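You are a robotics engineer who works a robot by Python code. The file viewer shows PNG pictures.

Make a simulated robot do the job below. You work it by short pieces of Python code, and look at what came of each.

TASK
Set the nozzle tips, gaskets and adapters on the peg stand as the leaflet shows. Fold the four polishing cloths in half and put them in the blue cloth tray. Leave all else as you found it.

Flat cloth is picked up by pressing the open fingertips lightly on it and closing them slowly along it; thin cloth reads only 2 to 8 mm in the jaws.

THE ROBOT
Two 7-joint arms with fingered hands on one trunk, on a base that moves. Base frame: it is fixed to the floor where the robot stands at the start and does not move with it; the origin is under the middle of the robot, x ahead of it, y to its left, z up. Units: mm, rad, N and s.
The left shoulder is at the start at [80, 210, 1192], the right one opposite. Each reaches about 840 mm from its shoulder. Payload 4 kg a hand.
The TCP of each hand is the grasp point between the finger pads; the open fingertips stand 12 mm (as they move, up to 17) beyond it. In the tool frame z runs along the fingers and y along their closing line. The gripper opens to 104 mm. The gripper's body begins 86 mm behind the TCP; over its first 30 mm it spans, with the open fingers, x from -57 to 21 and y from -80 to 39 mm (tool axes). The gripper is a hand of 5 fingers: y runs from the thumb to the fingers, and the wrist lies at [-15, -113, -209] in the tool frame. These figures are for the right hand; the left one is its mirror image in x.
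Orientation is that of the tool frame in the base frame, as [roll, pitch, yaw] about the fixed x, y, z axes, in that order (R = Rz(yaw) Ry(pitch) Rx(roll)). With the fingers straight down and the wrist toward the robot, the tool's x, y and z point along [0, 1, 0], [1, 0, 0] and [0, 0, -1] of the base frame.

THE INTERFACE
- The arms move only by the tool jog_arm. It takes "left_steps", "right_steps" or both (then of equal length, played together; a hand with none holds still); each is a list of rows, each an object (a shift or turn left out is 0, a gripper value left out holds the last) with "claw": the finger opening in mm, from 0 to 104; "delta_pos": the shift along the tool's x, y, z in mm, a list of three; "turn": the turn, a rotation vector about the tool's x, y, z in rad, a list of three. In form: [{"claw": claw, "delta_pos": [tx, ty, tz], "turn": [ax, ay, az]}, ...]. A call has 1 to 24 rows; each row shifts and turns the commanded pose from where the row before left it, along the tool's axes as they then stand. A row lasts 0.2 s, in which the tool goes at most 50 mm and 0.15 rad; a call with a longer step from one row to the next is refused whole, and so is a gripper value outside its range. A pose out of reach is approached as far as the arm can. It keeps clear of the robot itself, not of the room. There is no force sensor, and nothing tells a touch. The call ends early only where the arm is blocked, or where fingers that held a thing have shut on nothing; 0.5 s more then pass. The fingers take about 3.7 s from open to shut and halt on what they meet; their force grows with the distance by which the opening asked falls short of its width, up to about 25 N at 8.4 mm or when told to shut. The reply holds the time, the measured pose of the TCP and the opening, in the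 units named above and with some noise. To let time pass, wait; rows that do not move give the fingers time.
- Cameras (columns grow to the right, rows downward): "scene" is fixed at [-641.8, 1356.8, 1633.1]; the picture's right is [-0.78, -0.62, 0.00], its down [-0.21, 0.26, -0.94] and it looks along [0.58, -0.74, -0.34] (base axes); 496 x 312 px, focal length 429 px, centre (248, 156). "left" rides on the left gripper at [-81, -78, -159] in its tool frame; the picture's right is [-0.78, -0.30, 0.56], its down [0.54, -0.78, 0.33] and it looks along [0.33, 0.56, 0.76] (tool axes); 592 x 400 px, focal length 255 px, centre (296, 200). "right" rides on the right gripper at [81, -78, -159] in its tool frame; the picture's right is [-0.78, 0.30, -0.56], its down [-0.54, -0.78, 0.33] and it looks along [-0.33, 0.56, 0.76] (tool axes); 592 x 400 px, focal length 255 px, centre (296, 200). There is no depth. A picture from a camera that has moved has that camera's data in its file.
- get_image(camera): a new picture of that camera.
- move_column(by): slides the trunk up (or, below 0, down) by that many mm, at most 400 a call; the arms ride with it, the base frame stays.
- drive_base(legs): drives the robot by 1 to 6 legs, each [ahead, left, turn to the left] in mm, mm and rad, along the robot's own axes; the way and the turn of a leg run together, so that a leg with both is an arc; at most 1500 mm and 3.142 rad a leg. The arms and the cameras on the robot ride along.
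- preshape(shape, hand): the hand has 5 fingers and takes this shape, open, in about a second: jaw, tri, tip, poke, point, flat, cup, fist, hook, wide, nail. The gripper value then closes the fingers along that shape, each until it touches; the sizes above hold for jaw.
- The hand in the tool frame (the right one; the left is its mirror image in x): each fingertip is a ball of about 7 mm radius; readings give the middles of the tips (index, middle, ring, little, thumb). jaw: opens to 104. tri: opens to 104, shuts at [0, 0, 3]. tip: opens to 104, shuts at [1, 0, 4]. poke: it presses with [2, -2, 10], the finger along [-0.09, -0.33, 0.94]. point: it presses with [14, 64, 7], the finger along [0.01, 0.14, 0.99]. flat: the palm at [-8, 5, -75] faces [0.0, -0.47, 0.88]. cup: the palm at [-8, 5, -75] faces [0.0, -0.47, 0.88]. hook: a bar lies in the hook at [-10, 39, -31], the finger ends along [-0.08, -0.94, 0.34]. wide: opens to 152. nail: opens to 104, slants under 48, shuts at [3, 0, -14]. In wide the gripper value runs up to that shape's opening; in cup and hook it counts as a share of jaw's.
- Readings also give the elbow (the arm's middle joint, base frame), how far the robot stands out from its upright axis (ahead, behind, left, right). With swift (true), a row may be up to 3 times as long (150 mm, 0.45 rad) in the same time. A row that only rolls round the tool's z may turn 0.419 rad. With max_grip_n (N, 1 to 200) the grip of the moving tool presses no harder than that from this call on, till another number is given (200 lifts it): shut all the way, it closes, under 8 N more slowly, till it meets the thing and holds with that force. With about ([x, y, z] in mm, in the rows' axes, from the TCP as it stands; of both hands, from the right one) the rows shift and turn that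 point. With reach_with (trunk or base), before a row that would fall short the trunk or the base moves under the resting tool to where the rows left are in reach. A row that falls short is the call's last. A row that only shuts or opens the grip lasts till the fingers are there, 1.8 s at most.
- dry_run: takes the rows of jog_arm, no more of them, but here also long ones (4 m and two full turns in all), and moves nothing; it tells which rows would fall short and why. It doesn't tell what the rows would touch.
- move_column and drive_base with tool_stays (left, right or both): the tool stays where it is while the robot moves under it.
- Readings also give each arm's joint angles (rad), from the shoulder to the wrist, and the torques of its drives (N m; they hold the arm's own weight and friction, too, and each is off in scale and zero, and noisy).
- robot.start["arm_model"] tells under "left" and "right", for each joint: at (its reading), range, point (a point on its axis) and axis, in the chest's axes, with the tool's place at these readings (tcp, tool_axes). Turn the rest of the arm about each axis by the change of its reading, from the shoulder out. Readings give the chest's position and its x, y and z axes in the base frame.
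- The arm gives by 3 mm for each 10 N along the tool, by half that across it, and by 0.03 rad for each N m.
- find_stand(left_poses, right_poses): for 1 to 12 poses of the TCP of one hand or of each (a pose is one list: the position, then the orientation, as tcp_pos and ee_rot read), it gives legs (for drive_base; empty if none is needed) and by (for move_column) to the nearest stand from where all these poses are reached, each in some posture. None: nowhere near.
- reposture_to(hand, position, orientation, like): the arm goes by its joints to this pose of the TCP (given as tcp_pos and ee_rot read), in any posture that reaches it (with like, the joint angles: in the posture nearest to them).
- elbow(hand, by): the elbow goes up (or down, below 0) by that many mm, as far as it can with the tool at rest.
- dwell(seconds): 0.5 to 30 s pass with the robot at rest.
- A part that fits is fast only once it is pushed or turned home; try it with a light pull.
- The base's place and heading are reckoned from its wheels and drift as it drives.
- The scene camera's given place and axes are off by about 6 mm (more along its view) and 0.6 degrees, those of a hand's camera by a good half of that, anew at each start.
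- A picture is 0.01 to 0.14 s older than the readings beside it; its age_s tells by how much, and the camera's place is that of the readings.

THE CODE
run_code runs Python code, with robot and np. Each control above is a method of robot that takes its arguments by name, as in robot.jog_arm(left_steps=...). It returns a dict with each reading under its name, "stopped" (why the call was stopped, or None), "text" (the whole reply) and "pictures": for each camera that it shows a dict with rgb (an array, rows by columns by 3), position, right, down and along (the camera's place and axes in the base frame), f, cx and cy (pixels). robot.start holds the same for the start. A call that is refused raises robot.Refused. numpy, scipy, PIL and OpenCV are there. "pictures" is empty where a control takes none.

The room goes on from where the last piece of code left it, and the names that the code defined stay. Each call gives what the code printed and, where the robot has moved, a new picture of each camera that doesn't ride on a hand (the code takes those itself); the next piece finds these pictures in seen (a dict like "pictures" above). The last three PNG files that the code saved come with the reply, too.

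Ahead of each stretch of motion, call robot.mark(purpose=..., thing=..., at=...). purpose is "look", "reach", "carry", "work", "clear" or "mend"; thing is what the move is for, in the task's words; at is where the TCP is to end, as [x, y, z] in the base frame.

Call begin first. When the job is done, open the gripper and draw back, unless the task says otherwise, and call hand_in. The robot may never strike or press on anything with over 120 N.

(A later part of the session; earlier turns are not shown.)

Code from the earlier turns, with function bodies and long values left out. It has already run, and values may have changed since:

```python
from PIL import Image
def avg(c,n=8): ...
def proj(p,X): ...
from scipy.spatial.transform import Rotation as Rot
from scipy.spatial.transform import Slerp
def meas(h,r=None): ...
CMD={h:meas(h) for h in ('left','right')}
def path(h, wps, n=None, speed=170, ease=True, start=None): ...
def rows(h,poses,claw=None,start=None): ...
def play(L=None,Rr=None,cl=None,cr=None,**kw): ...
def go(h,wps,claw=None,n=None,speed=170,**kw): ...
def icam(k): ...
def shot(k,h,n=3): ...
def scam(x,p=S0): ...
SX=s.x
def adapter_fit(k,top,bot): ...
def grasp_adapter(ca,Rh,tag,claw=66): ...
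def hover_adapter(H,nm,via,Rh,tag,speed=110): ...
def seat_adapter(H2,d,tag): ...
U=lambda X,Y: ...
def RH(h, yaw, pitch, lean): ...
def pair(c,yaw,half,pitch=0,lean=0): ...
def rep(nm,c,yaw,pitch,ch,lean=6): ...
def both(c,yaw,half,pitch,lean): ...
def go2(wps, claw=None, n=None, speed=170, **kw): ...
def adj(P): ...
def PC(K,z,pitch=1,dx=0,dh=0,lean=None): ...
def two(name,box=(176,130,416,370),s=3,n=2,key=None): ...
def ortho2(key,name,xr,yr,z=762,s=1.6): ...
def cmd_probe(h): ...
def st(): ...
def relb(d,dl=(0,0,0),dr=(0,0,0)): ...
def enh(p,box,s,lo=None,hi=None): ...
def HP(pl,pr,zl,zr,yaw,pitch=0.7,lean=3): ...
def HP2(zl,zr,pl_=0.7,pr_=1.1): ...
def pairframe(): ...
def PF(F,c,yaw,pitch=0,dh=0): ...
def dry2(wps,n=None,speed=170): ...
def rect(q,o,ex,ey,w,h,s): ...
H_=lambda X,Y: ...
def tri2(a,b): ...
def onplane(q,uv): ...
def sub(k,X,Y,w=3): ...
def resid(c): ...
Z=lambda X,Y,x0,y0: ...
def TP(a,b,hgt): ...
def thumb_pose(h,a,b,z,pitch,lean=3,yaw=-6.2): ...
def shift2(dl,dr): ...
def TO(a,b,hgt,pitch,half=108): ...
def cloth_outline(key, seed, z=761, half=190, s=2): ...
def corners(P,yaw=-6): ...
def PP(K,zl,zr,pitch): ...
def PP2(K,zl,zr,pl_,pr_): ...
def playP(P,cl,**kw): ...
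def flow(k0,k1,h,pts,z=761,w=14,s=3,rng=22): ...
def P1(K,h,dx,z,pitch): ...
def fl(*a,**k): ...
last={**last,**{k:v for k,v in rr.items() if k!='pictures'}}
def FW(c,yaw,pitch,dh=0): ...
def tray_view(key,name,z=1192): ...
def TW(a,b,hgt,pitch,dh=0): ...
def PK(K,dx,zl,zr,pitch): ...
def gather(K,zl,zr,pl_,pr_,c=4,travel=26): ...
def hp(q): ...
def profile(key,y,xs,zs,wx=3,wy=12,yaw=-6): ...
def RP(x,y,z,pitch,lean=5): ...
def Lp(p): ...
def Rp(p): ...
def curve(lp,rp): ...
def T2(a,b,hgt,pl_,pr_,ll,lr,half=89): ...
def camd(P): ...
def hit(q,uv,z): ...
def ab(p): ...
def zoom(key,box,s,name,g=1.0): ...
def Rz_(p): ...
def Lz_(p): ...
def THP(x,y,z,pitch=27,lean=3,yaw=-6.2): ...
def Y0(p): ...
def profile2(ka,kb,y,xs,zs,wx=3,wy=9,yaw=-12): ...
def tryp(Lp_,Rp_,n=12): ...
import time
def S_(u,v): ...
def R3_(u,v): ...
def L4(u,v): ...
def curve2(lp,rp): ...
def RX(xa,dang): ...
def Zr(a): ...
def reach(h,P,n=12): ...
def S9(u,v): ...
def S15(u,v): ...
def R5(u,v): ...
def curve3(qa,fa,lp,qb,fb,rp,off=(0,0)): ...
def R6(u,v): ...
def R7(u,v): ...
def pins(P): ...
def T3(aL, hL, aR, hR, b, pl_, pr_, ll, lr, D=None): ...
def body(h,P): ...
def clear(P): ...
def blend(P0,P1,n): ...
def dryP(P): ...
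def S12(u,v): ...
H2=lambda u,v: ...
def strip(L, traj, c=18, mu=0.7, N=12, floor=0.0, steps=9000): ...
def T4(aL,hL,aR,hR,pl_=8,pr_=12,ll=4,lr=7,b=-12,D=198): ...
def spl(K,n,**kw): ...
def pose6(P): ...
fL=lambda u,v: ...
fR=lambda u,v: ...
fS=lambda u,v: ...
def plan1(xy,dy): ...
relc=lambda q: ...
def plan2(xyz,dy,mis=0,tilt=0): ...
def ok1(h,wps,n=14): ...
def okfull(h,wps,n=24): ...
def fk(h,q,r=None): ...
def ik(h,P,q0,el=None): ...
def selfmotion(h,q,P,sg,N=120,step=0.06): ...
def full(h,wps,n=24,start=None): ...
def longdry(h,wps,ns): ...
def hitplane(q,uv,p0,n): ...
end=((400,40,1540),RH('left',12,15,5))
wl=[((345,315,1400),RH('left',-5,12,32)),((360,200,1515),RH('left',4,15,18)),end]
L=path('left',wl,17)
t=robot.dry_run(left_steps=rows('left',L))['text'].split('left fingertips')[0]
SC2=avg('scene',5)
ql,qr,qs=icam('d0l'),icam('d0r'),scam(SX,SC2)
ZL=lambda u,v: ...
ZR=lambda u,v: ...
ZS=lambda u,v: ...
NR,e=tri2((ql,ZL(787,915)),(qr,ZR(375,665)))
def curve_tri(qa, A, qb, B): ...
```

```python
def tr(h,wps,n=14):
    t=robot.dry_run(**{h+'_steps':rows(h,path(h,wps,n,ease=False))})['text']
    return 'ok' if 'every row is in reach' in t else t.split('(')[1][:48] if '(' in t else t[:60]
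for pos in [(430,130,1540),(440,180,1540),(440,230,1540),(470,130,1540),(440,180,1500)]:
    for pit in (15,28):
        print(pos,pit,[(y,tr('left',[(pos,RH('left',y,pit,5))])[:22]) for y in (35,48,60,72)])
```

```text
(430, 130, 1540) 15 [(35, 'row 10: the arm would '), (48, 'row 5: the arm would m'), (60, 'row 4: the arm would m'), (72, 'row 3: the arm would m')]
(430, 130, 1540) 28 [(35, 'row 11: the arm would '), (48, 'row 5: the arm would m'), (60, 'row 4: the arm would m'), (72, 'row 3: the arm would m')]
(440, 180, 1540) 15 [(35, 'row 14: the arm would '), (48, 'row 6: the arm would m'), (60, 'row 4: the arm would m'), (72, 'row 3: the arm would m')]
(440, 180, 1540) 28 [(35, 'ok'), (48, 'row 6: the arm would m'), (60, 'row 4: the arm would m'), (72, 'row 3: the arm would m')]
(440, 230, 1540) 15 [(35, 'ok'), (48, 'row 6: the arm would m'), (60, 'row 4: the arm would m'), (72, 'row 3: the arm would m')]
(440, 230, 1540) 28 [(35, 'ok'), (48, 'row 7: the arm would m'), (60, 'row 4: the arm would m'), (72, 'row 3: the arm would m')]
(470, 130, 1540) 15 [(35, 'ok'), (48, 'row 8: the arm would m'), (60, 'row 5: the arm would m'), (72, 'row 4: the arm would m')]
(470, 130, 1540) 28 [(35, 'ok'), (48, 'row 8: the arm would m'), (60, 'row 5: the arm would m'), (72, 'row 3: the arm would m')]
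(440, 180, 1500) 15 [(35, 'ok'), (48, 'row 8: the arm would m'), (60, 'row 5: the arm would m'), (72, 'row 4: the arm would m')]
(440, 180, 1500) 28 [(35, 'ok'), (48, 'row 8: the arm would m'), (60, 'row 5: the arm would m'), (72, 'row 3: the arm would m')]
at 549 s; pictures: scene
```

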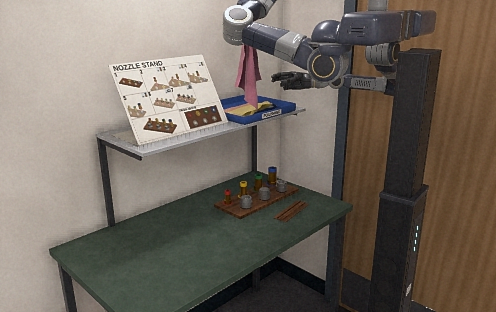

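```python
for pos in [(480,-20,1525),(510,-20,1525),(540,-30,1525),(520,-70,1525),(560,-40,1525)]:
    for pit in (18,30):
        print(pos,pit,[(y,tr('left',[((pos[0]-10,pos[1],pos[2]),RH('left',15,pit,5)),(pos,RH('left',y,pit,5))])[:26]) for y in (25,35,45,55)])
```

```text
(480, -20, 1525) 18 [(25, 'ok'), (35, 'ok'), (45, 'ok'), (55, 'row 13: the arm would meet')]
(480, -20, 1525) 30 [(25, 'ok'), (35, 'ok'), (45, 'ok'), (55, 'row 14: the arm would meet')]
(510, -20, 1525) 18 [(25, 'ok'), (35, 'ok'), (45, 'ok'), (55, 'row 14: the arm would meet')]
(510, -20, 1525) 30 [(25, 'ok'), (35, 'ok'), (45, 'ok'), (55, 'row 14: the arm would meet')]
(540, -30, 1525) 18 [(25, 'ok'), (35, 'ok'), (45, 'row 12: the arm would meet'), (55, 'row 11: the arm would meet')]
(540, -30, 1525) 30 [(25, 'ok'), (35, 'ok'), (45, 'row 14: the arm would meet'), (55, 'row 12: the arm would meet')]
(520, -70, 1525) 18 [(25, 'ok'), (35, 'row 12: the arm would meet'), (45, 'row 13: the arm would meet'), (55, 'row 11: the arm would meet')]
(520, -70, 1525) 30 [(25, 'ok'), (35, 'ok'), (45, 'ok'), (55, 'row 12: the arm would meet')]
(560, -40, 1525) 18 [(25, 'ok'), (35, 'row 13: the arm would meet'), (45, 'row 12: the arm would meet'), (55, 'row 11: the arm would meet')]
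(560, -40, 1525) 30 [(25, 'ok'), (35, 'ok'), (45, 'row 13: the arm would meet'), (55, 'row 12: the arm would meet')]
at 549 s; pictures: scene
```

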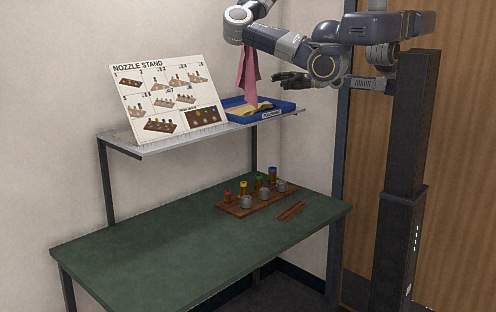

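```python
wl=[((480,-5,1535),RH('left',22,20,5)),((505,-15,1530),RH('left',47,22,3))]
L=path('left',wl,9)
t=robot.dry_run(left_steps=rows('left',L))['text'].split('left fingertips')[0]; print(t)
if 'every row' in t:
    robot.mark(purpose='carry',thing='pink cloth',at=[505,-15,1530])
    r=play(L,None,0,None); print(last['left_joint angles'])
    time.sleep(3)
    two('a.png',box=(0,0,592,400),s=1.5,n=2,key='d1')
    p=avg('scene',3); SC2=p; Image.fromarray(p['rgb']).crop((190,0,310,130)).resize((960,1040),Image.BICUBIC).save('b.png')
```

```text
every row is in reach

left tcp [ 503.9  -14.9 1529.9] err [-1.1  0.1 -0.1] roterr(mrad) [ -6.  -2. -41.] grip 0.0 elbow [157.0, -4.0, 1487.0]
t 552.9 stopped None chest [-121.5, 8.4, 1460.2]
[-0.808, 1.723, 0.344, 0.531, -1.428, -1.712, 0.962]
at 555 s; pictures: scene, a.png, b.png
```

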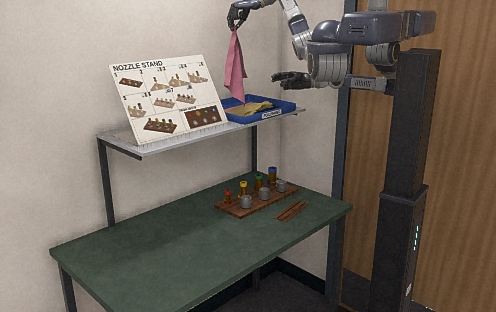

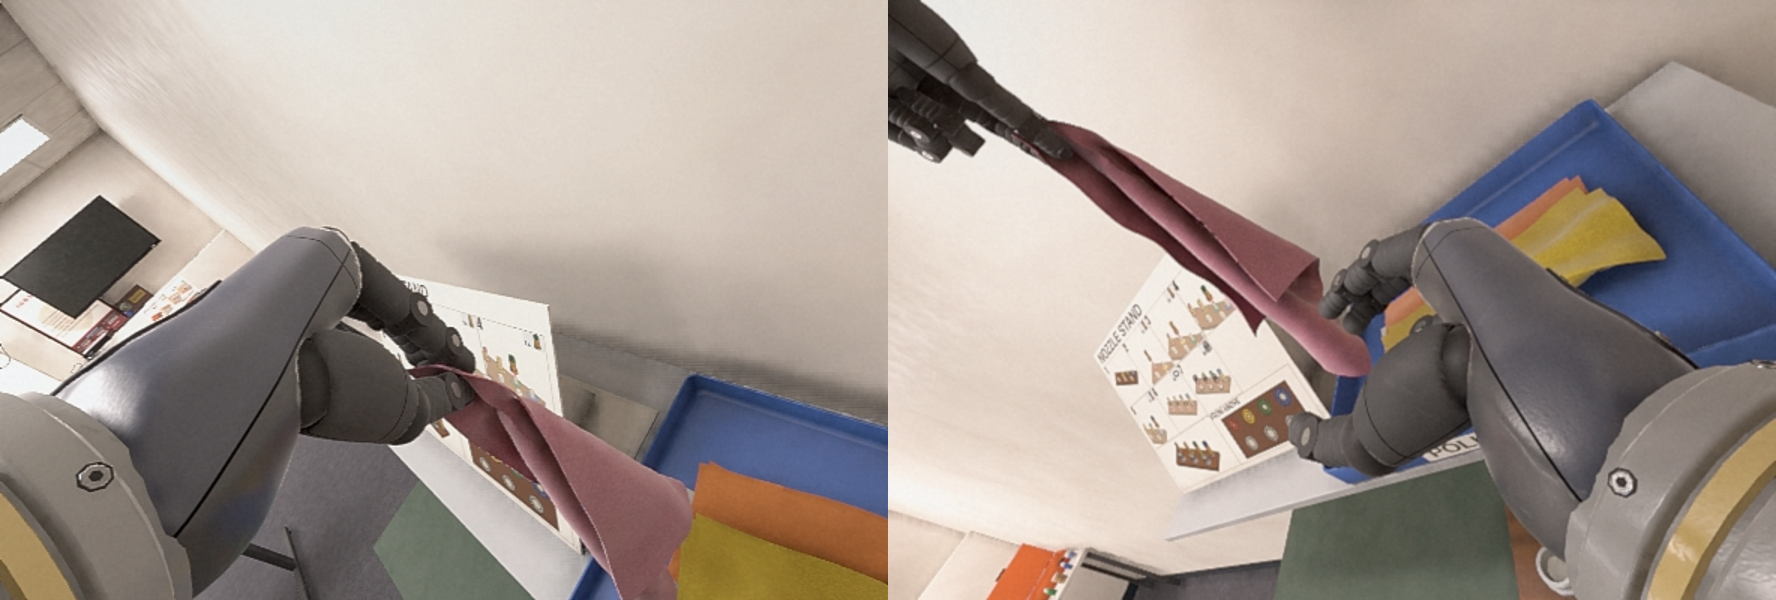

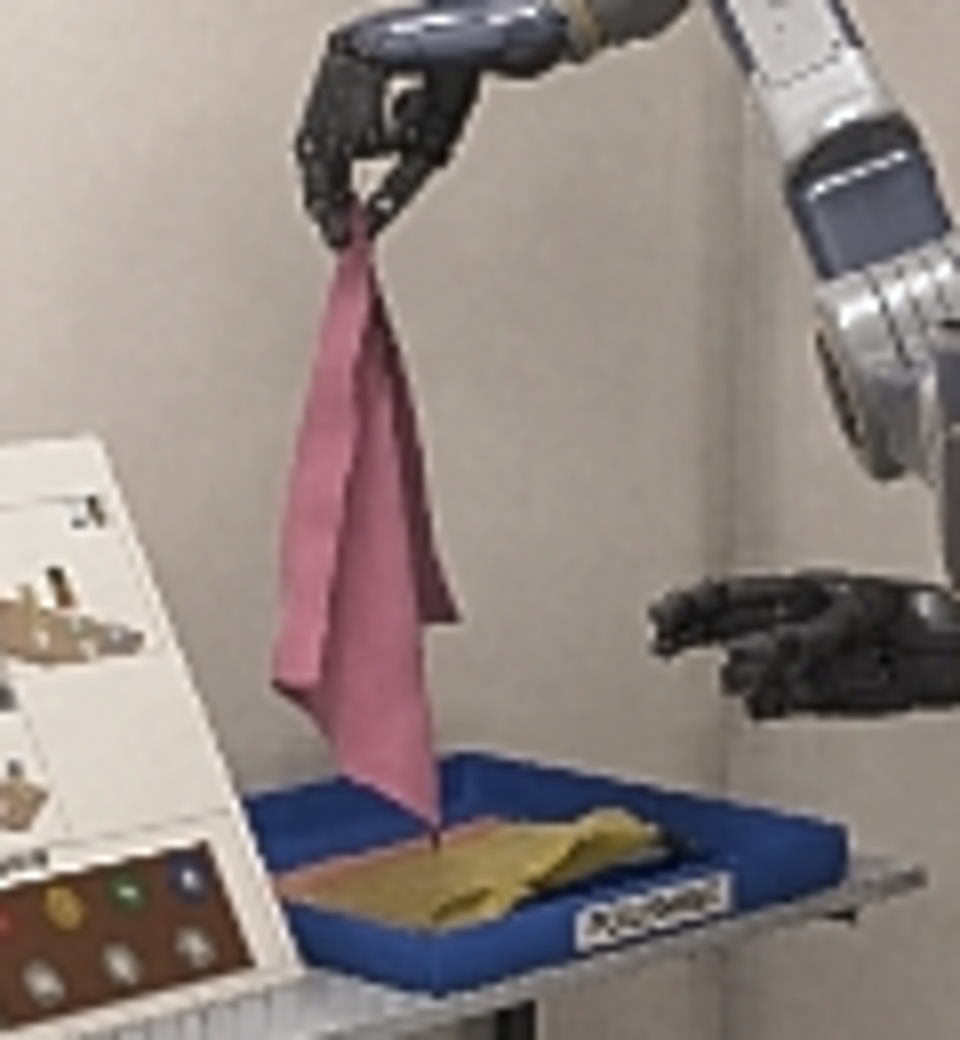

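```python
shot('d1l','left',3); shot('d1r','right',3); SC2=avg('scene',5)
zoom('d1l',(300,230,480,400),6,'a.png',0.9); zoom('d1r',(190,120,330,260),7,'b.png',0.7)
Image.fromarray(SC2['rgb']).crop((210,45,270,115)).resize((900,1050),Image.BICUBIC).save('c.png')
```

```text
at 555 s; pictures: a.png, b.png, c.png
```

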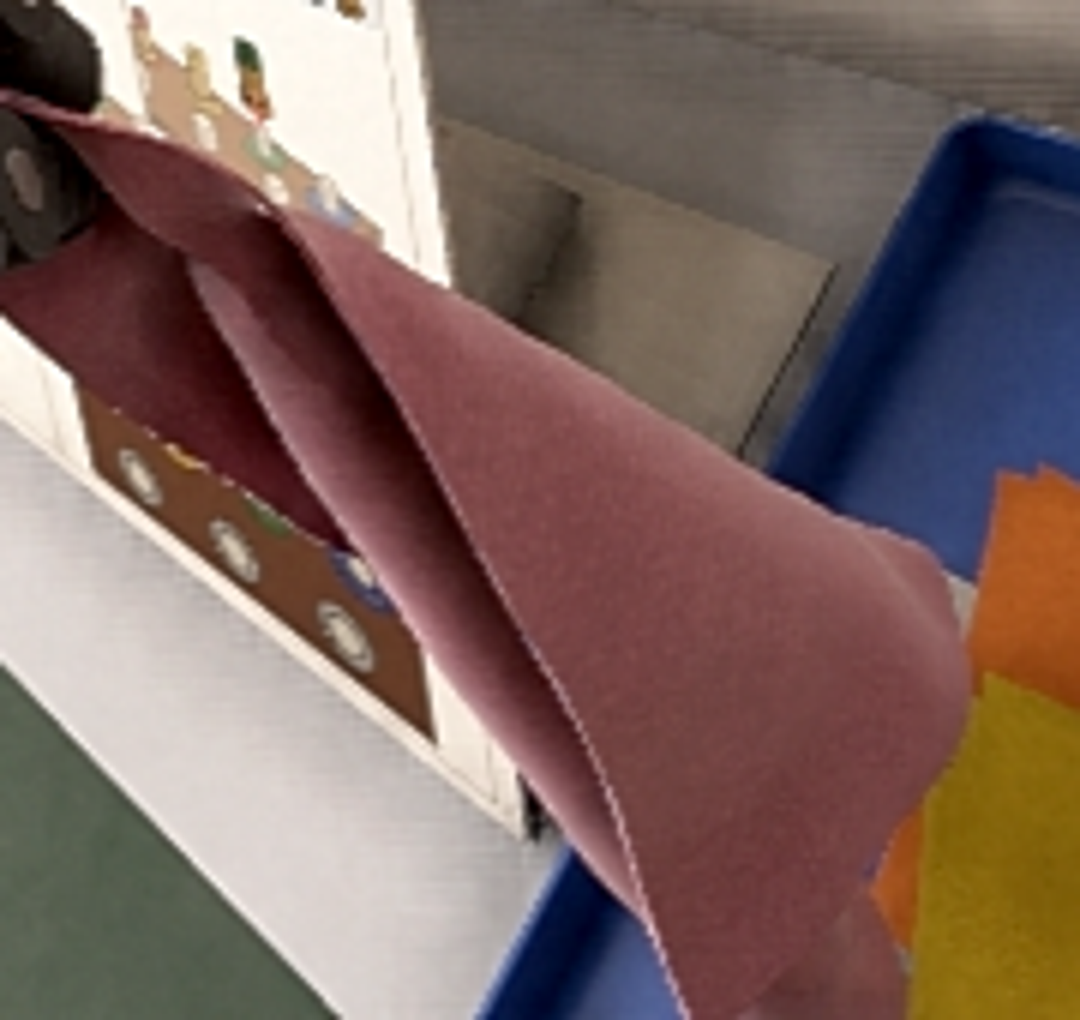

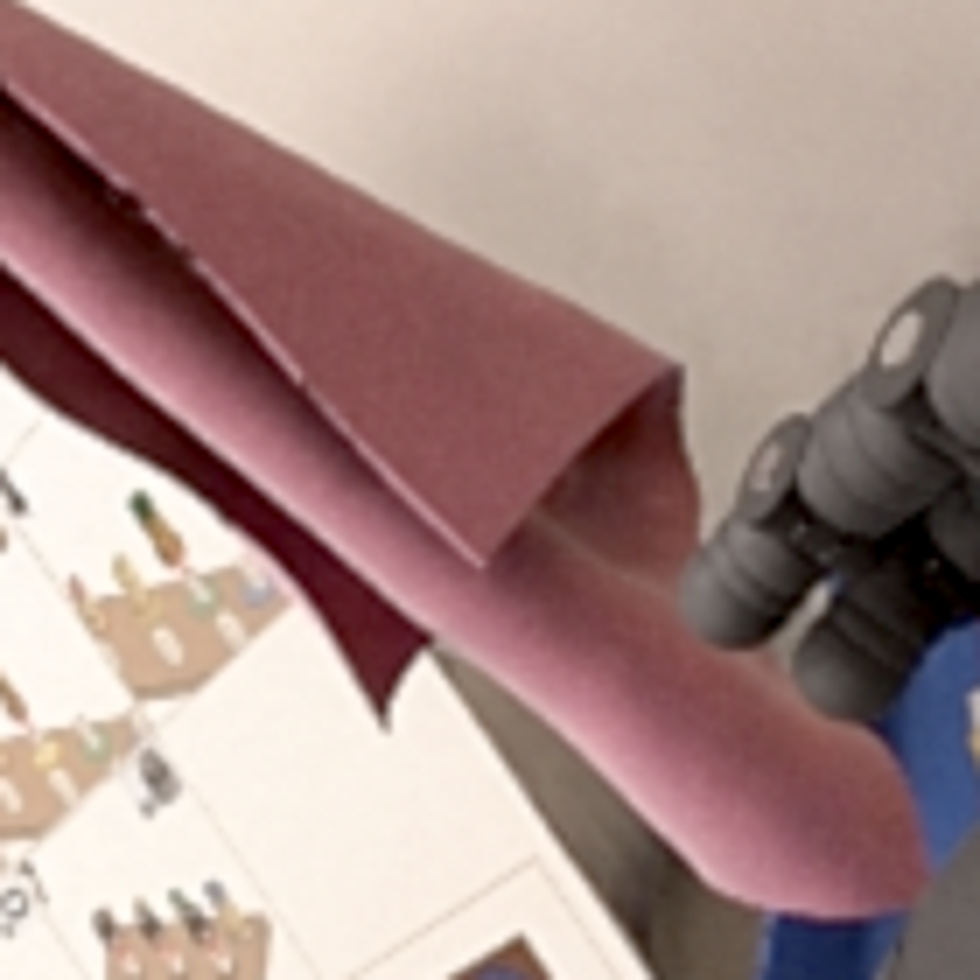

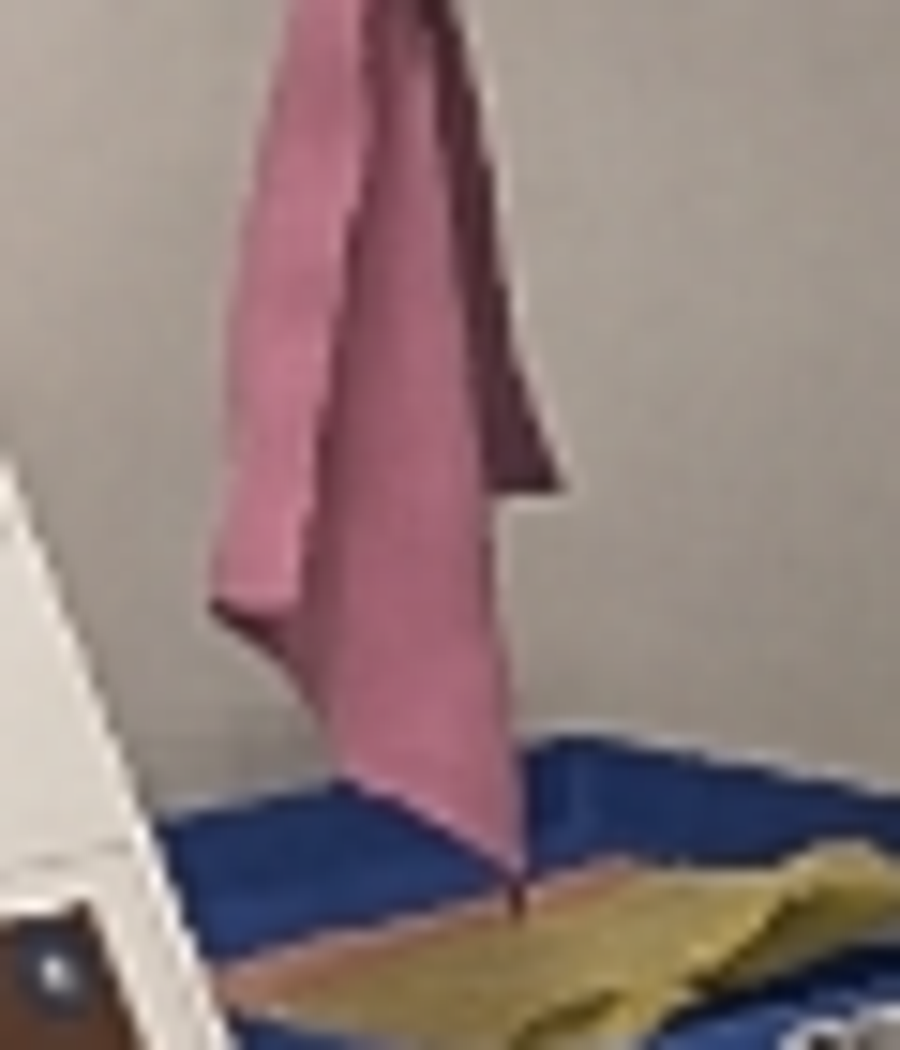

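```python
ql,qr,qs=icam('d1l'),icam('d1r'),scam(SX,SC2)
ZL=lambda u,v:(300+u/6-.5,230+v/6-.5); ZR=lambda u,v:(190+u/7-.5,120+v/7-.5); ZS=lambda u,v:(210+u/15-.5,45+v/15-.5)
NR,e=tri2((ql,ZL(703,1048)),(qr,ZR(484,570))); print('NR',NR.round(1),e, proj(qs,NR[None]), ZS(568,490))
print('upright edge')
E1=curve_tri(qr,[ZR(400,490),ZR(300,380),ZR(200,268),ZR(100,170),ZR(5,82)],ql,[ZL(703,1048),ZL(650,930),ZL(610,800),ZL(560,695),ZL(480,560),ZL(400,405),ZL(290,225)])
print('lower edge')
E2=curve_tri(qr,[ZR(520,525),ZR(560,475),ZR(610,425),ZR(655,385),ZR(680,368)],ql,[ZL(703,1048),ZL(745,1010),ZL(810,945),ZL(865,885),ZL(900,820),ZL(950,760),ZL(972,690),ZL(960,620),ZL(925,545)])
print(tri2((qs,ZS(517,920)),(qr,ZR(915,905))))
```

```text
NR [ 459.3  -49.5 1330.9] [array([-0.3, -0. ]), array([ 0.2, -0.1])] [[247.97  76.53]] (247.36666666666667, 77.16666666666666)
upright edge
   [ 467.1  -47.2 1349.4] 0.0
   [ 473.8  -49.2 1373.4] 0.0
   [ 481.2  -50.8 1397. ] 0.0
   [ 486.8  -51.2 1418.6] 0.0
   [ 490.1  -52.1 1438.1] 0.0
lower edge
   [ 469.8  -53.9 1328.8] 0.0
   [ 483.1  -58.7 1326. ] 0.0
   [ 501.2  -62.5 1320.4] 0.1
   [ 518.8  -65.6 1314.1] 0.1
   [ 532.4  -64.7 1308.6] 0.0
(array([ 469.51,  -33.3 , 1209.03]), [array([-0.1, -0.2]), array([0.4, 0.4])])
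at 555 s; pictures: none, as the robot has not moved
```

```python
def appr(d,tilt,back=45):
    R=RX([np.sin(np.radians(tilt))*np.cos(np.radians(d)),np.sin(np.radians(tilt))*np.sin(np.radians(d)),np.cos(np.radians(tilt))],d)
    pin=np.array([483,-57,1345.]); T=pin-R@np.array([0,-11,4.])
    return T,R,T-R[:,2]*back
for d,tilt in [(20,5),(10,5),(0,5),(10,-5),(0,-5),(10,12)]:
    T,R,T0=appr(d,tilt)
    Rm=Slerp([0,1],Rot.from_matrix([CMD['right'][1],R]))(0.55).as_matrix()
    w=[((410,-115,1325),Rm),(T0,R),(T,R)]
    print(d,tilt,T.round(0),tr('right',w,20))
qR=np.array(last['right_joint angles']); T,R,T0=appr(10,5); Rm=Slerp([0,1],Rot.from_matrix([CMD['right'][1],R]))(0.55).as_matrix()
q=qR.copy()
for P in path('right',[((410,-115,1325),Rm),(T0,R),(T,R)],14):
    q,e=ik('right',P,q); pts=fk('right',q)[2]; print(P[0].round(0),q.round(2),round(e,1),pts[3].round(0),pts[5].round(0))
```

```text
20 5 [ 483.  -69. 1345.] ok
10 5 [ 481.  -69. 1345.] ok
0 5 [ 479.  -68. 1345.] ok
10 -5 [ 481.  -69. 1345.] ok
0 -5 [ 479.  -68. 1345.] ok
10 12 [ 481.  -69. 1346.] ok
[ 357. -119. 1324.] [ 1.63  0.83 -1.88  2.09  0.86 -0.18  1.46] 0.0 [ -78. -427. 1263.] [ 171. -269. 1319.]
[ 365. -119. 1324.] [ 1.67  0.66 -1.85  2.11  0.72 -0.3   1.47] 0.0 [ -84. -388. 1227.] [ 170. -255. 1320.]
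[ 376. -119. 1324.] [ 1.73  0.46 -1.85  2.13  0.53 -0.42  1.48] 0.0 [ -85. -335. 1194.] [ 168. -236. 1321.]
[ 386. -118. 1324.] [ 1.8   0.28 -1.91  2.14  0.32 -0.5   1.51] 0.0 [ -84. -286. 1174.] [ 168. -214. 1322.]
[ 395. -117. 1324.] [ 1.87  0.18 -2.02  2.14  0.05 -0.53  1.64] 0.0 [ -80. -255. 1166.] [ 169. -192. 1323.]
[ 404. -116. 1325.] [ 1.87  0.11 -2.08  2.12 -0.25 -0.58  1.84] 0.0 [ -74. -237. 1163.] [ 171. -169. 1324.]
[ 411. -115. 1325.] [ 1.85  0.03 -2.12  2.1  -0.51 -0.64  1.99] 0.0 [ -67. -217. 1161.] [ 175. -145. 1325.]
[ 416. -110. 1329.] [ 1.81 -0.06 -2.15  2.07 -0.74 -0.72  2.1 ] 0.0 [ -59. -191. 1160.] [ 178. -117. 1330.]
[ 420. -101. 1336.] [ 1.77 -0.18 -2.17  2.03 -0.96 -0.8   2.17] 0.0 [ -52. -157. 1163.] [ 182.  -85. 1337.]
[ 425.  -91. 1343.] [ 1.76 -0.31 -2.21  1.96 -1.17 -0.86  2.24] 0.0 [ -45. -122. 1171.] [ 189.  -52. 1345.]
[ 431.  -81. 1348.] [ 1.78 -0.42 -2.26  1.87 -1.37 -0.93  2.32] 0.0 [ -37.  -91. 1181.] [ 201.  -20. 1351.]
[ 444.  -74. 1349.] [ 1.82 -0.5  -2.29  1.77 -1.48 -0.95  2.39] 0.0 [ -26.  -69. 1191.] [ 218.    1. 1352.]
[ 469.  -70. 1347.] [ 1.87 -0.58 -2.26  1.68 -1.53 -0.87  2.41] 0.0 [ -14.  -50. 1203.] [ 242.    5. 1350.]
[ 481.  -69. 1345.] [ 1.87 -0.64 -2.2   1.63 -1.58 -0.81  2.42] 0.0 [ -10.  -36. 1212.] [ 255.    7. 1349.]
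at 555 s; pictures: scene
```

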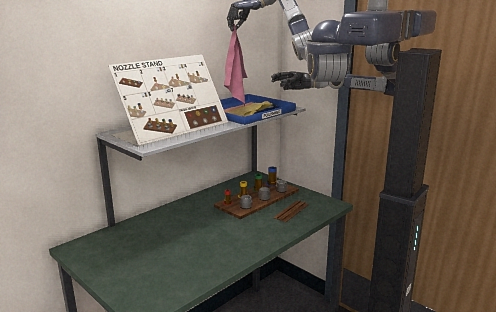

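```python
DL=210.
def fullseq(d,tilt,end,nb=16):
    T,R,T0=appr(d,tilt); Rm=Slerp([0,1],Rot.from_matrix([CMD['right'][1],R]))(0.55).as_matrix()
    A=path('right',[((410,-115,1325),Rm),(T0,R),(T,R)],8,ease=False)
    P=[{'left':CMD['left'],'right':a} for a in A]
    P+=blend(P[-1],end,nb)
    return P
for d,tilt in [(20,5),(10,5)]:
  for a_,h_,pit in [(-40,300,15),(-30,300,25)]:
    end=T3(a_,h_,a_,h_,-5,pit,pit,6,10)
    P=fullseq(d,tilt,end); print(d,a_,h_,pit,min(clear(p_)[0] for p_ in P),camd(P[-1])); dryP(P)
```

```text
20 -40 300 15 50 [14. 94. -4.]
every row is in reach

20 -30 300 25 48 [15. 94. -3.]
every row is in reach

10 -40 300 15 48 [14. 94. -4.]
every row is in reach

10 -30 300 25 46 [15. 94. -3.]
every row is in reach
at 555 s; pictures: scene
```

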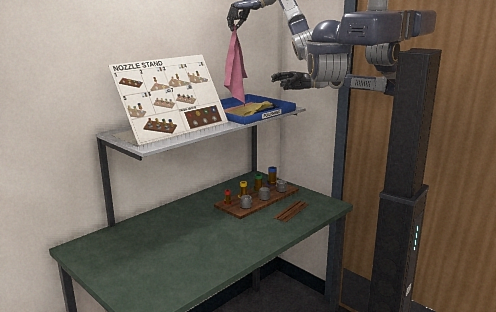

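```python
T,R,T0=appr(10,5,back=50); Rm=Slerp([0,1],Rot.from_matrix([CMD['right'][1],R]))(0.55).as_matrix()
A=path('right',[((408,-115,1326),Rm),(T0,R)],13)
t=robot.dry_run(right_steps=rows('right',A))['text'].split('right fingertips')[0]; print(t)
if 'every row' in t:
    robot.mark(purpose='reach',thing='pink cloth corner',at=T.round(0).tolist())
    r=play(None,A,None,36); print(last['right_joint angles'])
    shot('d2r','right',3); shot('d2l','left',3)
    zoom('d2r',(190,150,350,310),6,'a.png',0.7); zoom('d2l',(320,250,500,400),6,'b.png',0.8)
    p=avg('scene',3); SC2=p; Image.fromarray(p['rgb']).crop((210,45,290,115)).resize((1040,910),Image.BICUBIC).save('c.png'); st()
```

```text
every row is in reach

right tcp [ 431.4  -77.8 1349.5] err [-0.53 -0.63 -0.21] roterr(mrad) [-3. -2.  0.] grip 36.5 elbow [-57.0, -42.0, 1206.0]
t 558.4 stopped None chest [-122.0, 7.5, 1460.0]
[1.611, -0.59, -2.023, 1.822, -1.585, -0.833, 2.372]
left [-1.6 -0.8  0.3] [[511.3, -19.4, 1527.5], [501.8, -8.2, 1525.7], [500.5, -21.1, 1523.3]] [[-7.9, 1.8, 4.2], [6.9, 2.2, 5.5], [-1.5, -8.0, 4.4]]
right [-0.5 -0.6 -0.2] [[440.4, -101.1, 1357.2], [439.3, -101.4, 1339.8], [429.7, -51.4, 1348.7]] [[8.0, 24.5, 4.2], [-9.4, 24.6, 4.5], [-0.5, -26.3, 3.0]]
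at 560 s; pictures: scene, a.png, b.png, c.png
```

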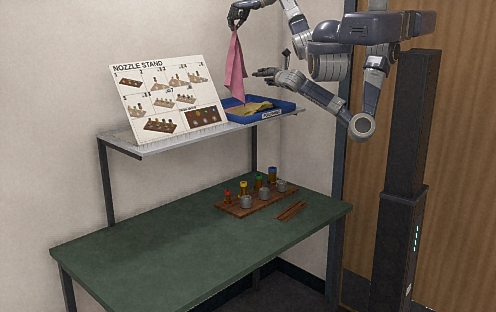

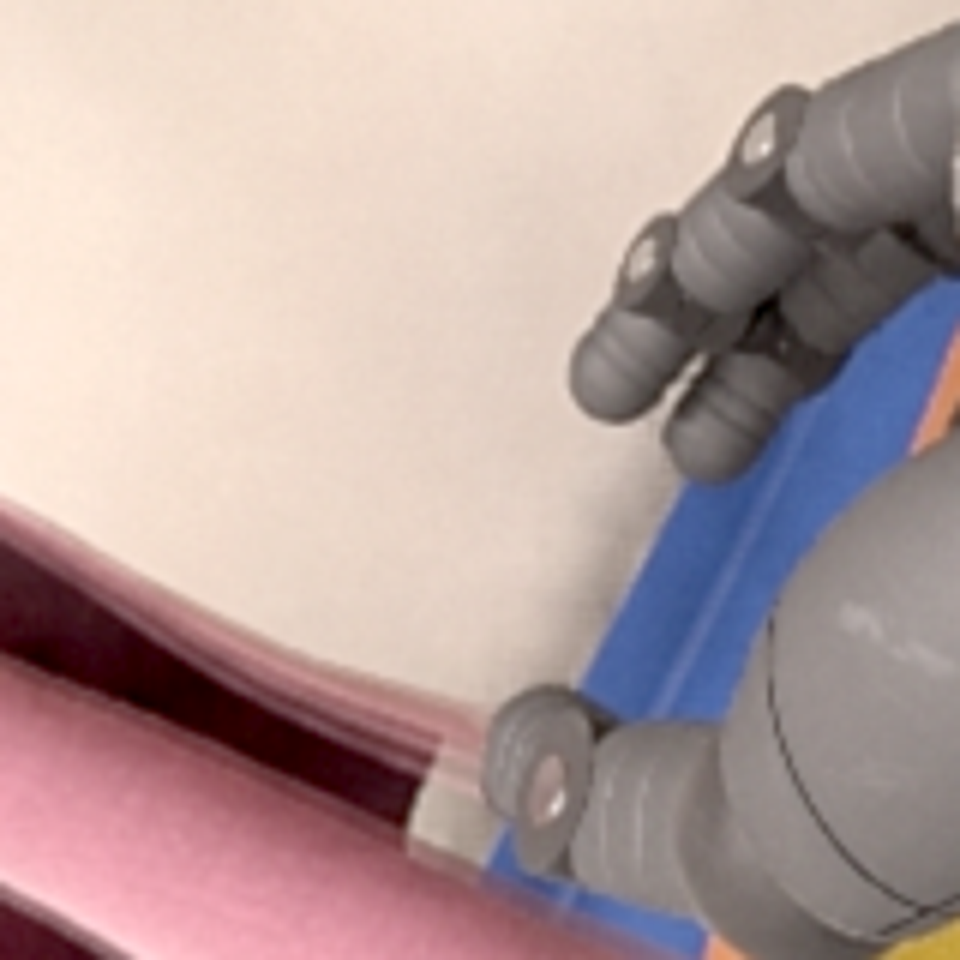

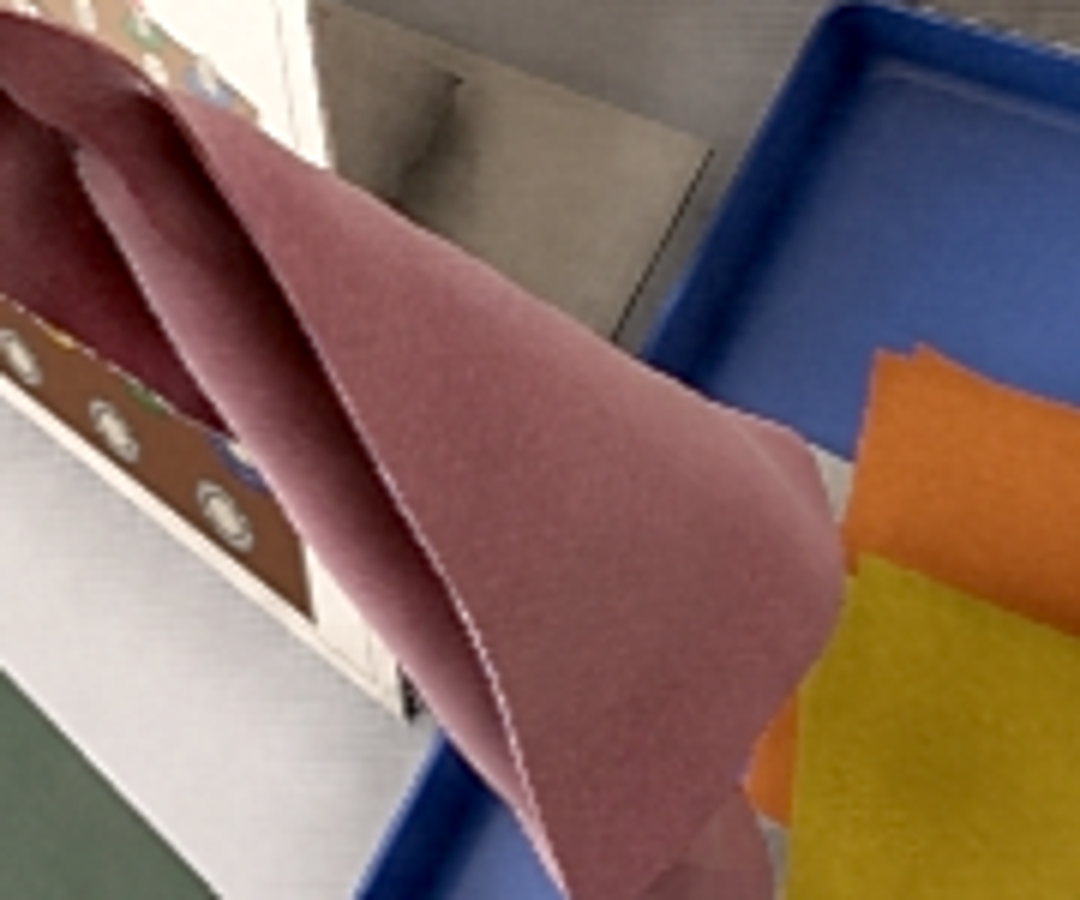

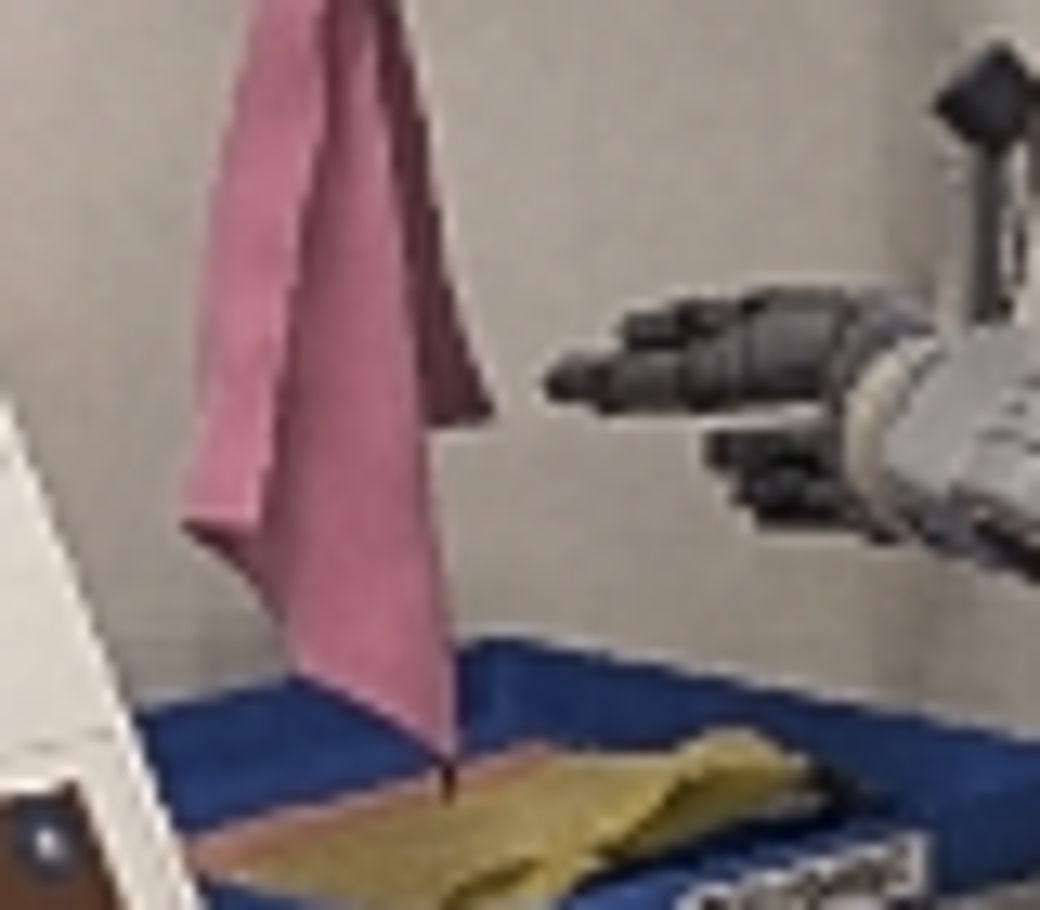

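```python
shot('d2r','right',3); shot('d2l','left',3); SC2=avg('scene',4)
zoom('d2r',(170,200,320,350),7,'a.png',0.7)
qr2=icam('d2r'); p,R=meas('right')
print('pred corner',proj(qr2,NR[None]),'tool',(R.T@(NR-p)).round(1)); print(proj(qr2,E1).round(1),[(R.T@(e-p)).round(0).tolist() for e in E1]); print(proj(qr2,E2).round(1),[(R.T@(e-p)).round(0).tolist() for e in E2])
im=Image.open('a.png'); from PIL import ImageDraw; dr=ImageDraw.Draw(im)
for X,c in ((NR[None],'red'),(E1,'yellow'),(E2,'cyan')):
    for u,v in proj(qr2,X): x,y=(u+.5-170)*7,(v+.5-200)*7; dr.ellipse((x-4,y-4,x+4,y+4),outline=c)
im.save('a.png')
```

```text
pred corner [[277.86 285.38]] tool [-15.7 -23.1  33.9]
[[254.8 277.4]
 [228.7 261.2]
 [201.8 245.3]
 [176.  231.4]
 [152.4 217.7]] [[3.0, -24.0, 40.0], [28.0, -21.0, 44.0], [52.0, -18.0, 49.0], [74.0, -16.0, 53.0], [94.0, -15.0, 54.0]]
[[275.8 280. ]
 [273.2 274.9]
 [270.3 272.1]
 [268.2 270.6]
 [266.  272.6]] [[-17.0, -17.0, 44.0], [-19.0, -10.0, 56.0], [-23.0, -3.0, 74.0], [-28.0, 3.0, 91.0], [-32.0, 5.0, 105.0]]
at 560 s; pictures: a.png
```

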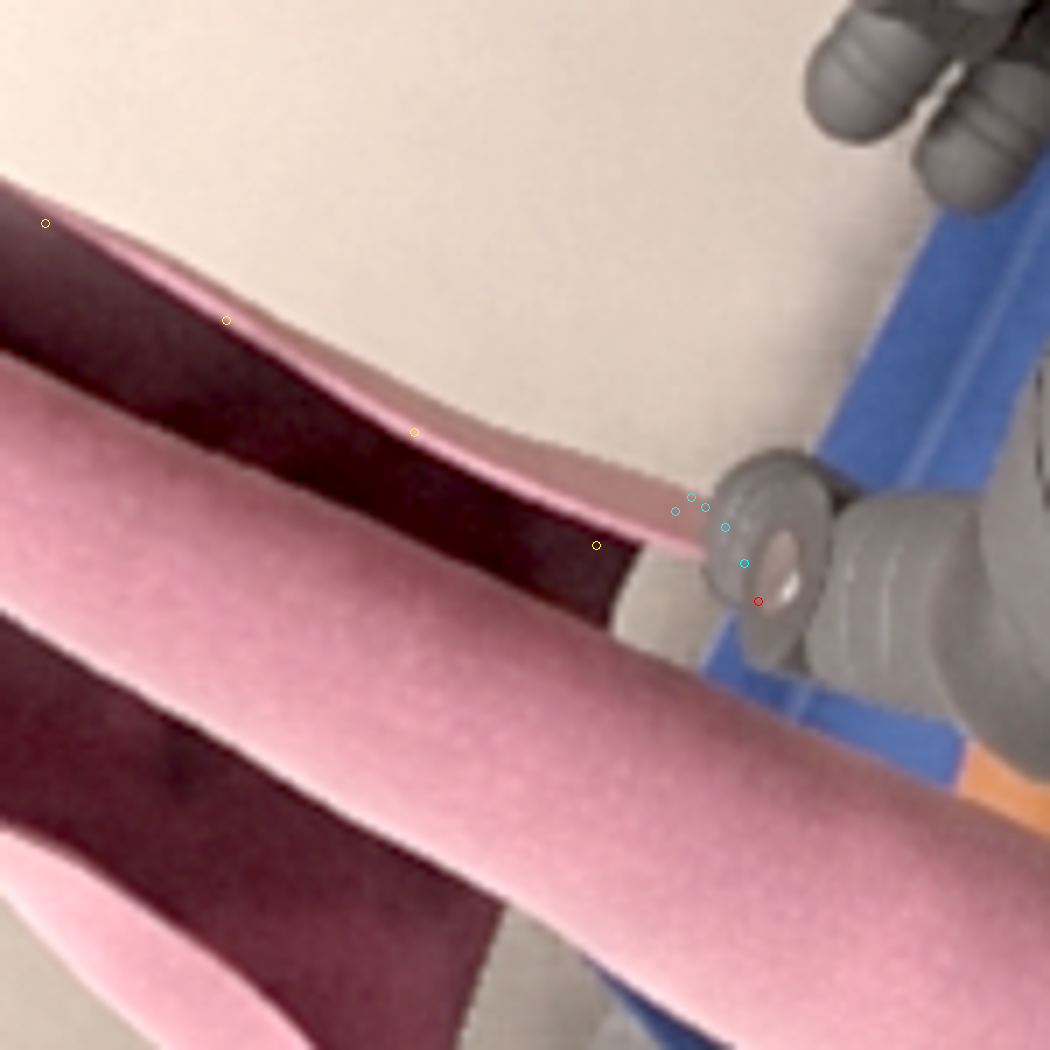

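```python
p0,R0=CMD['right']
w=[(p0+R0@np.array(d,float),R0) for d in [(0,-7,24),(0,-5,39),(0,5,56)]]
robot.mark(purpose='reach',thing='pink cloth corner',at=w[-1][0].round(0).tolist())
r=go('right',w,claw=36,n=7)
time.sleep(1.5)
shot('d3r','right',2); shot('d3l','left',2)
zoom('d3r',(200,180,350,330),7,'a.png',0.7); zoom('d3l',(340,270,500,400),6,'b.png',0.8)
p=avg('scene',3); SC2=p; Image.fromarray(p['rgb']).crop((210,45,290,115)).resize((1040,910),Image.BICUBIC).save('c.png'); st()
```

```text
right tcp [ 487.3  -73.4 1344.4] err [-0.44 -0.99 -0.43] roterr(mrad) [-2. -1. -0.] grip 36.5 elbow [-23.0, 1.0, 1239.0]
t 561.7 stopped None chest [-121.5, 7.2, 1459.3]
left [-1.2 -1.   0.4] [[511.7, -19.6, 1527.6], [502.2, -8.4, 1525.8], [500.9, -21.3, 1523.4]] [[-7.9, 1.8, 4.2], [6.9, 2.2, 5.5], [-1.5, -8.0, 4.4]]
right [-0.4 -1.  -0.4] [[496.4, -96.7, 1352.0], [495.2, -97.0, 1334.7], [485.6, -47.0, 1343.6]] [[8.0, 24.5, 4.2], [-9.4, 24.6, 4.5], [-0.5, -26.3, 3.0]]
at 563 s; pictures: scene, a.png, b.png, c.png
```

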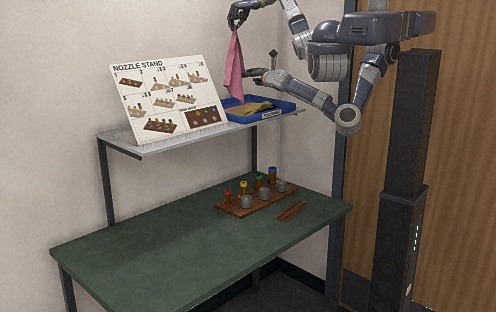

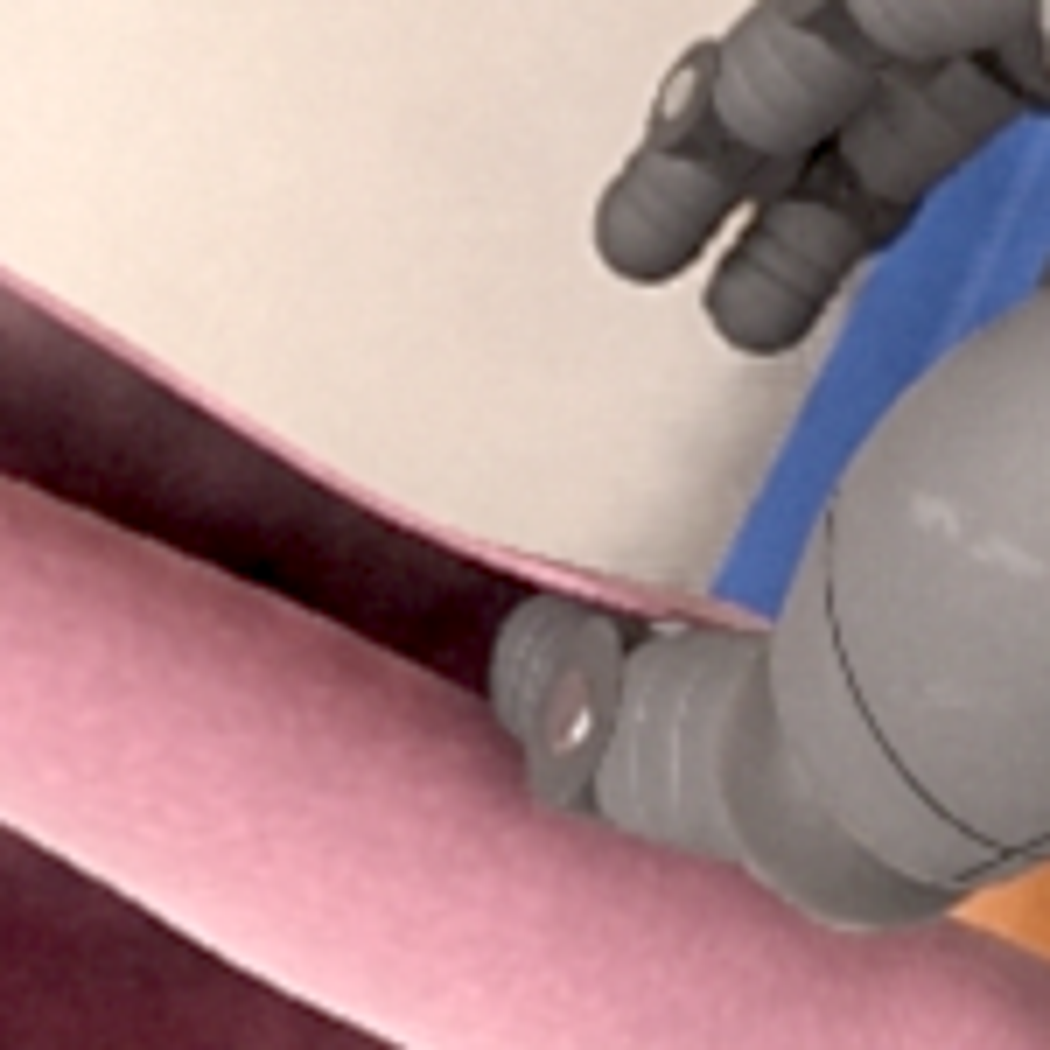

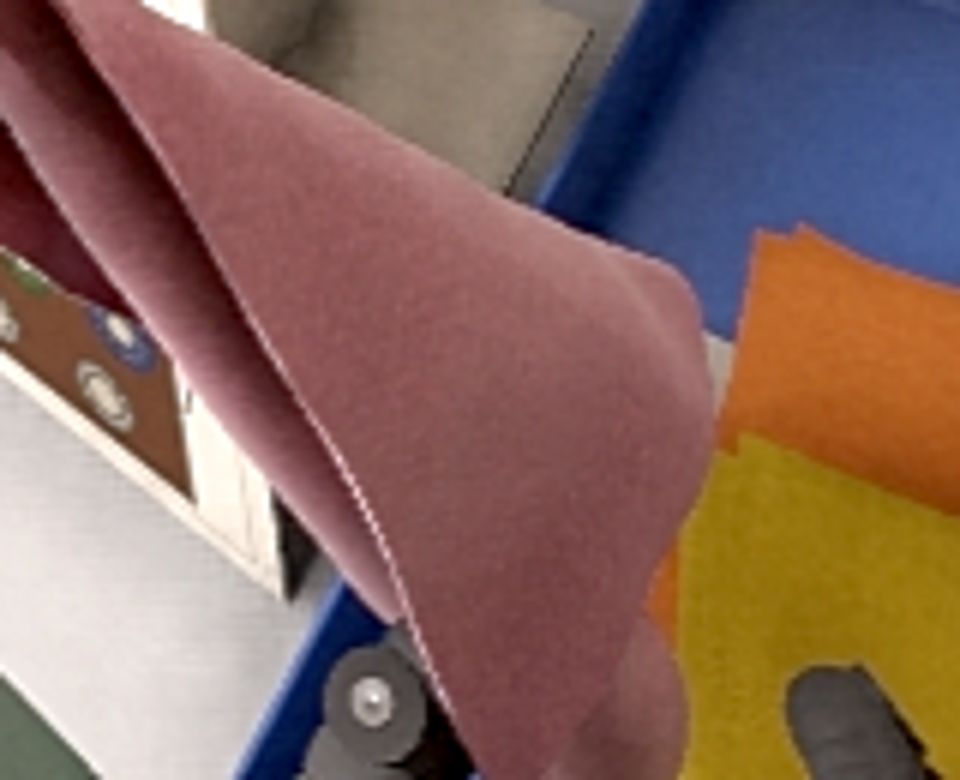

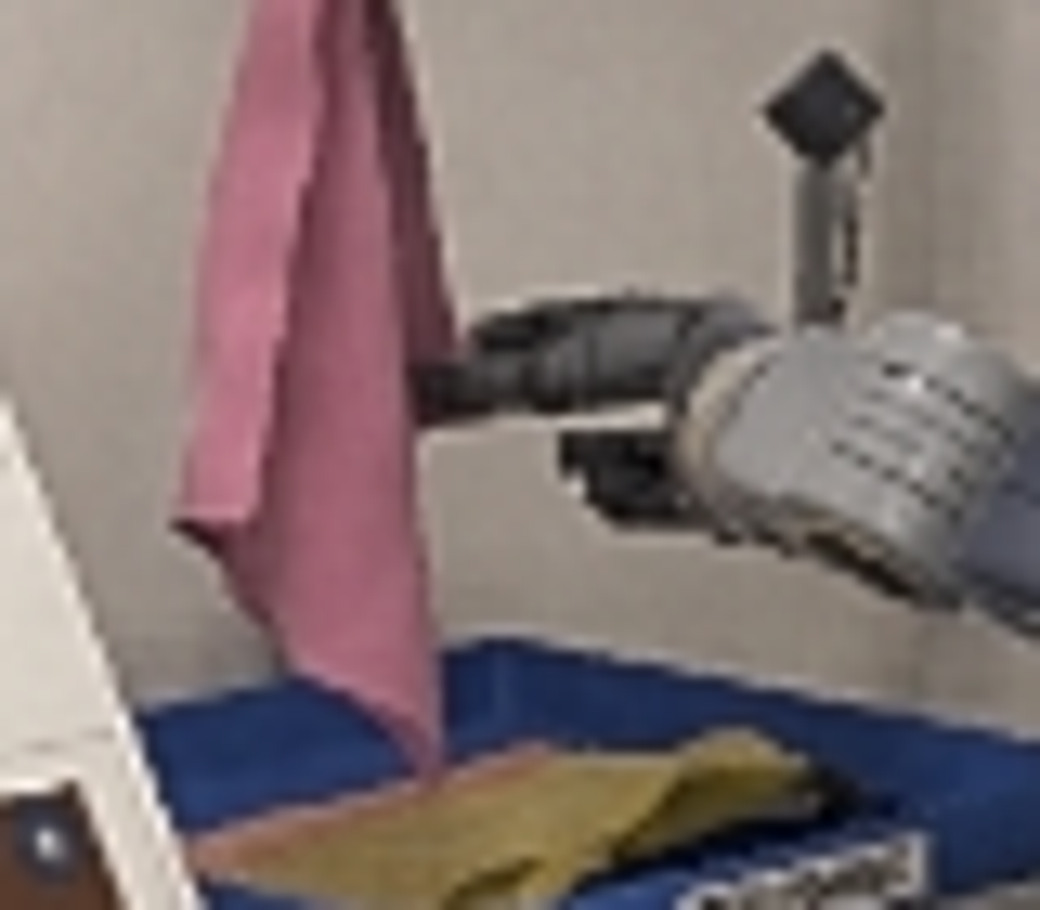

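```python
ql,qr=icam('d3l'),icam('d3r'); p,R=meas('right')
ZL=lambda u,v:(340+u/6-.5,270+v/6-.5); ZR=lambda u,v:(200+u/7-.5,180+v/7-.5)
E=curve_tri(ql,[ZL(478,775),ZL(430,675),ZL(380,545),ZL(330,450)],qr,[ZR(850,660),ZR(770,630),ZR(650,605),ZR(520,570),ZR(400,520),ZR(250,430),ZR(100,330),ZR(0,270)])
print([(R.T@(e-p)).round(0).tolist() for e in E])
for y in (-20,-15,-10): print(y,[(R.T@(hitplane(ql,ZL(u,v),p+R@[0,y,0],R[:,1])-p)).round(0)[[0,2]].tolist() for u,v in [(550,772),(600,690),(645,610)]])
```

```text
[ 464.7  -55.2 1342.8] 0.0
   [ 472.7  -51.1 1360.3] 0.1
   [ 483.   -51.6 1392.5] 0.0
   [ 488.5  -51.8 1413.3] 7.1
[[-3.0, -22.0, -19.0], [15.0, -24.0, -12.0], [48.0, -22.0, -5.0], [69.0, -21.0, -1.0]]
-20 [[-29.0, -10.0], [-48.0, 8.0], [-68.0, 29.0]]
-15 [[-13.0, -13.0], [-31.0, 5.0], [-49.0, 24.0]]
-10 [[4.0, -16.0], [-14.0, 1.0], [-31.0, 19.0]]
at 563 s; pictures: none, as the robot has not moved
```

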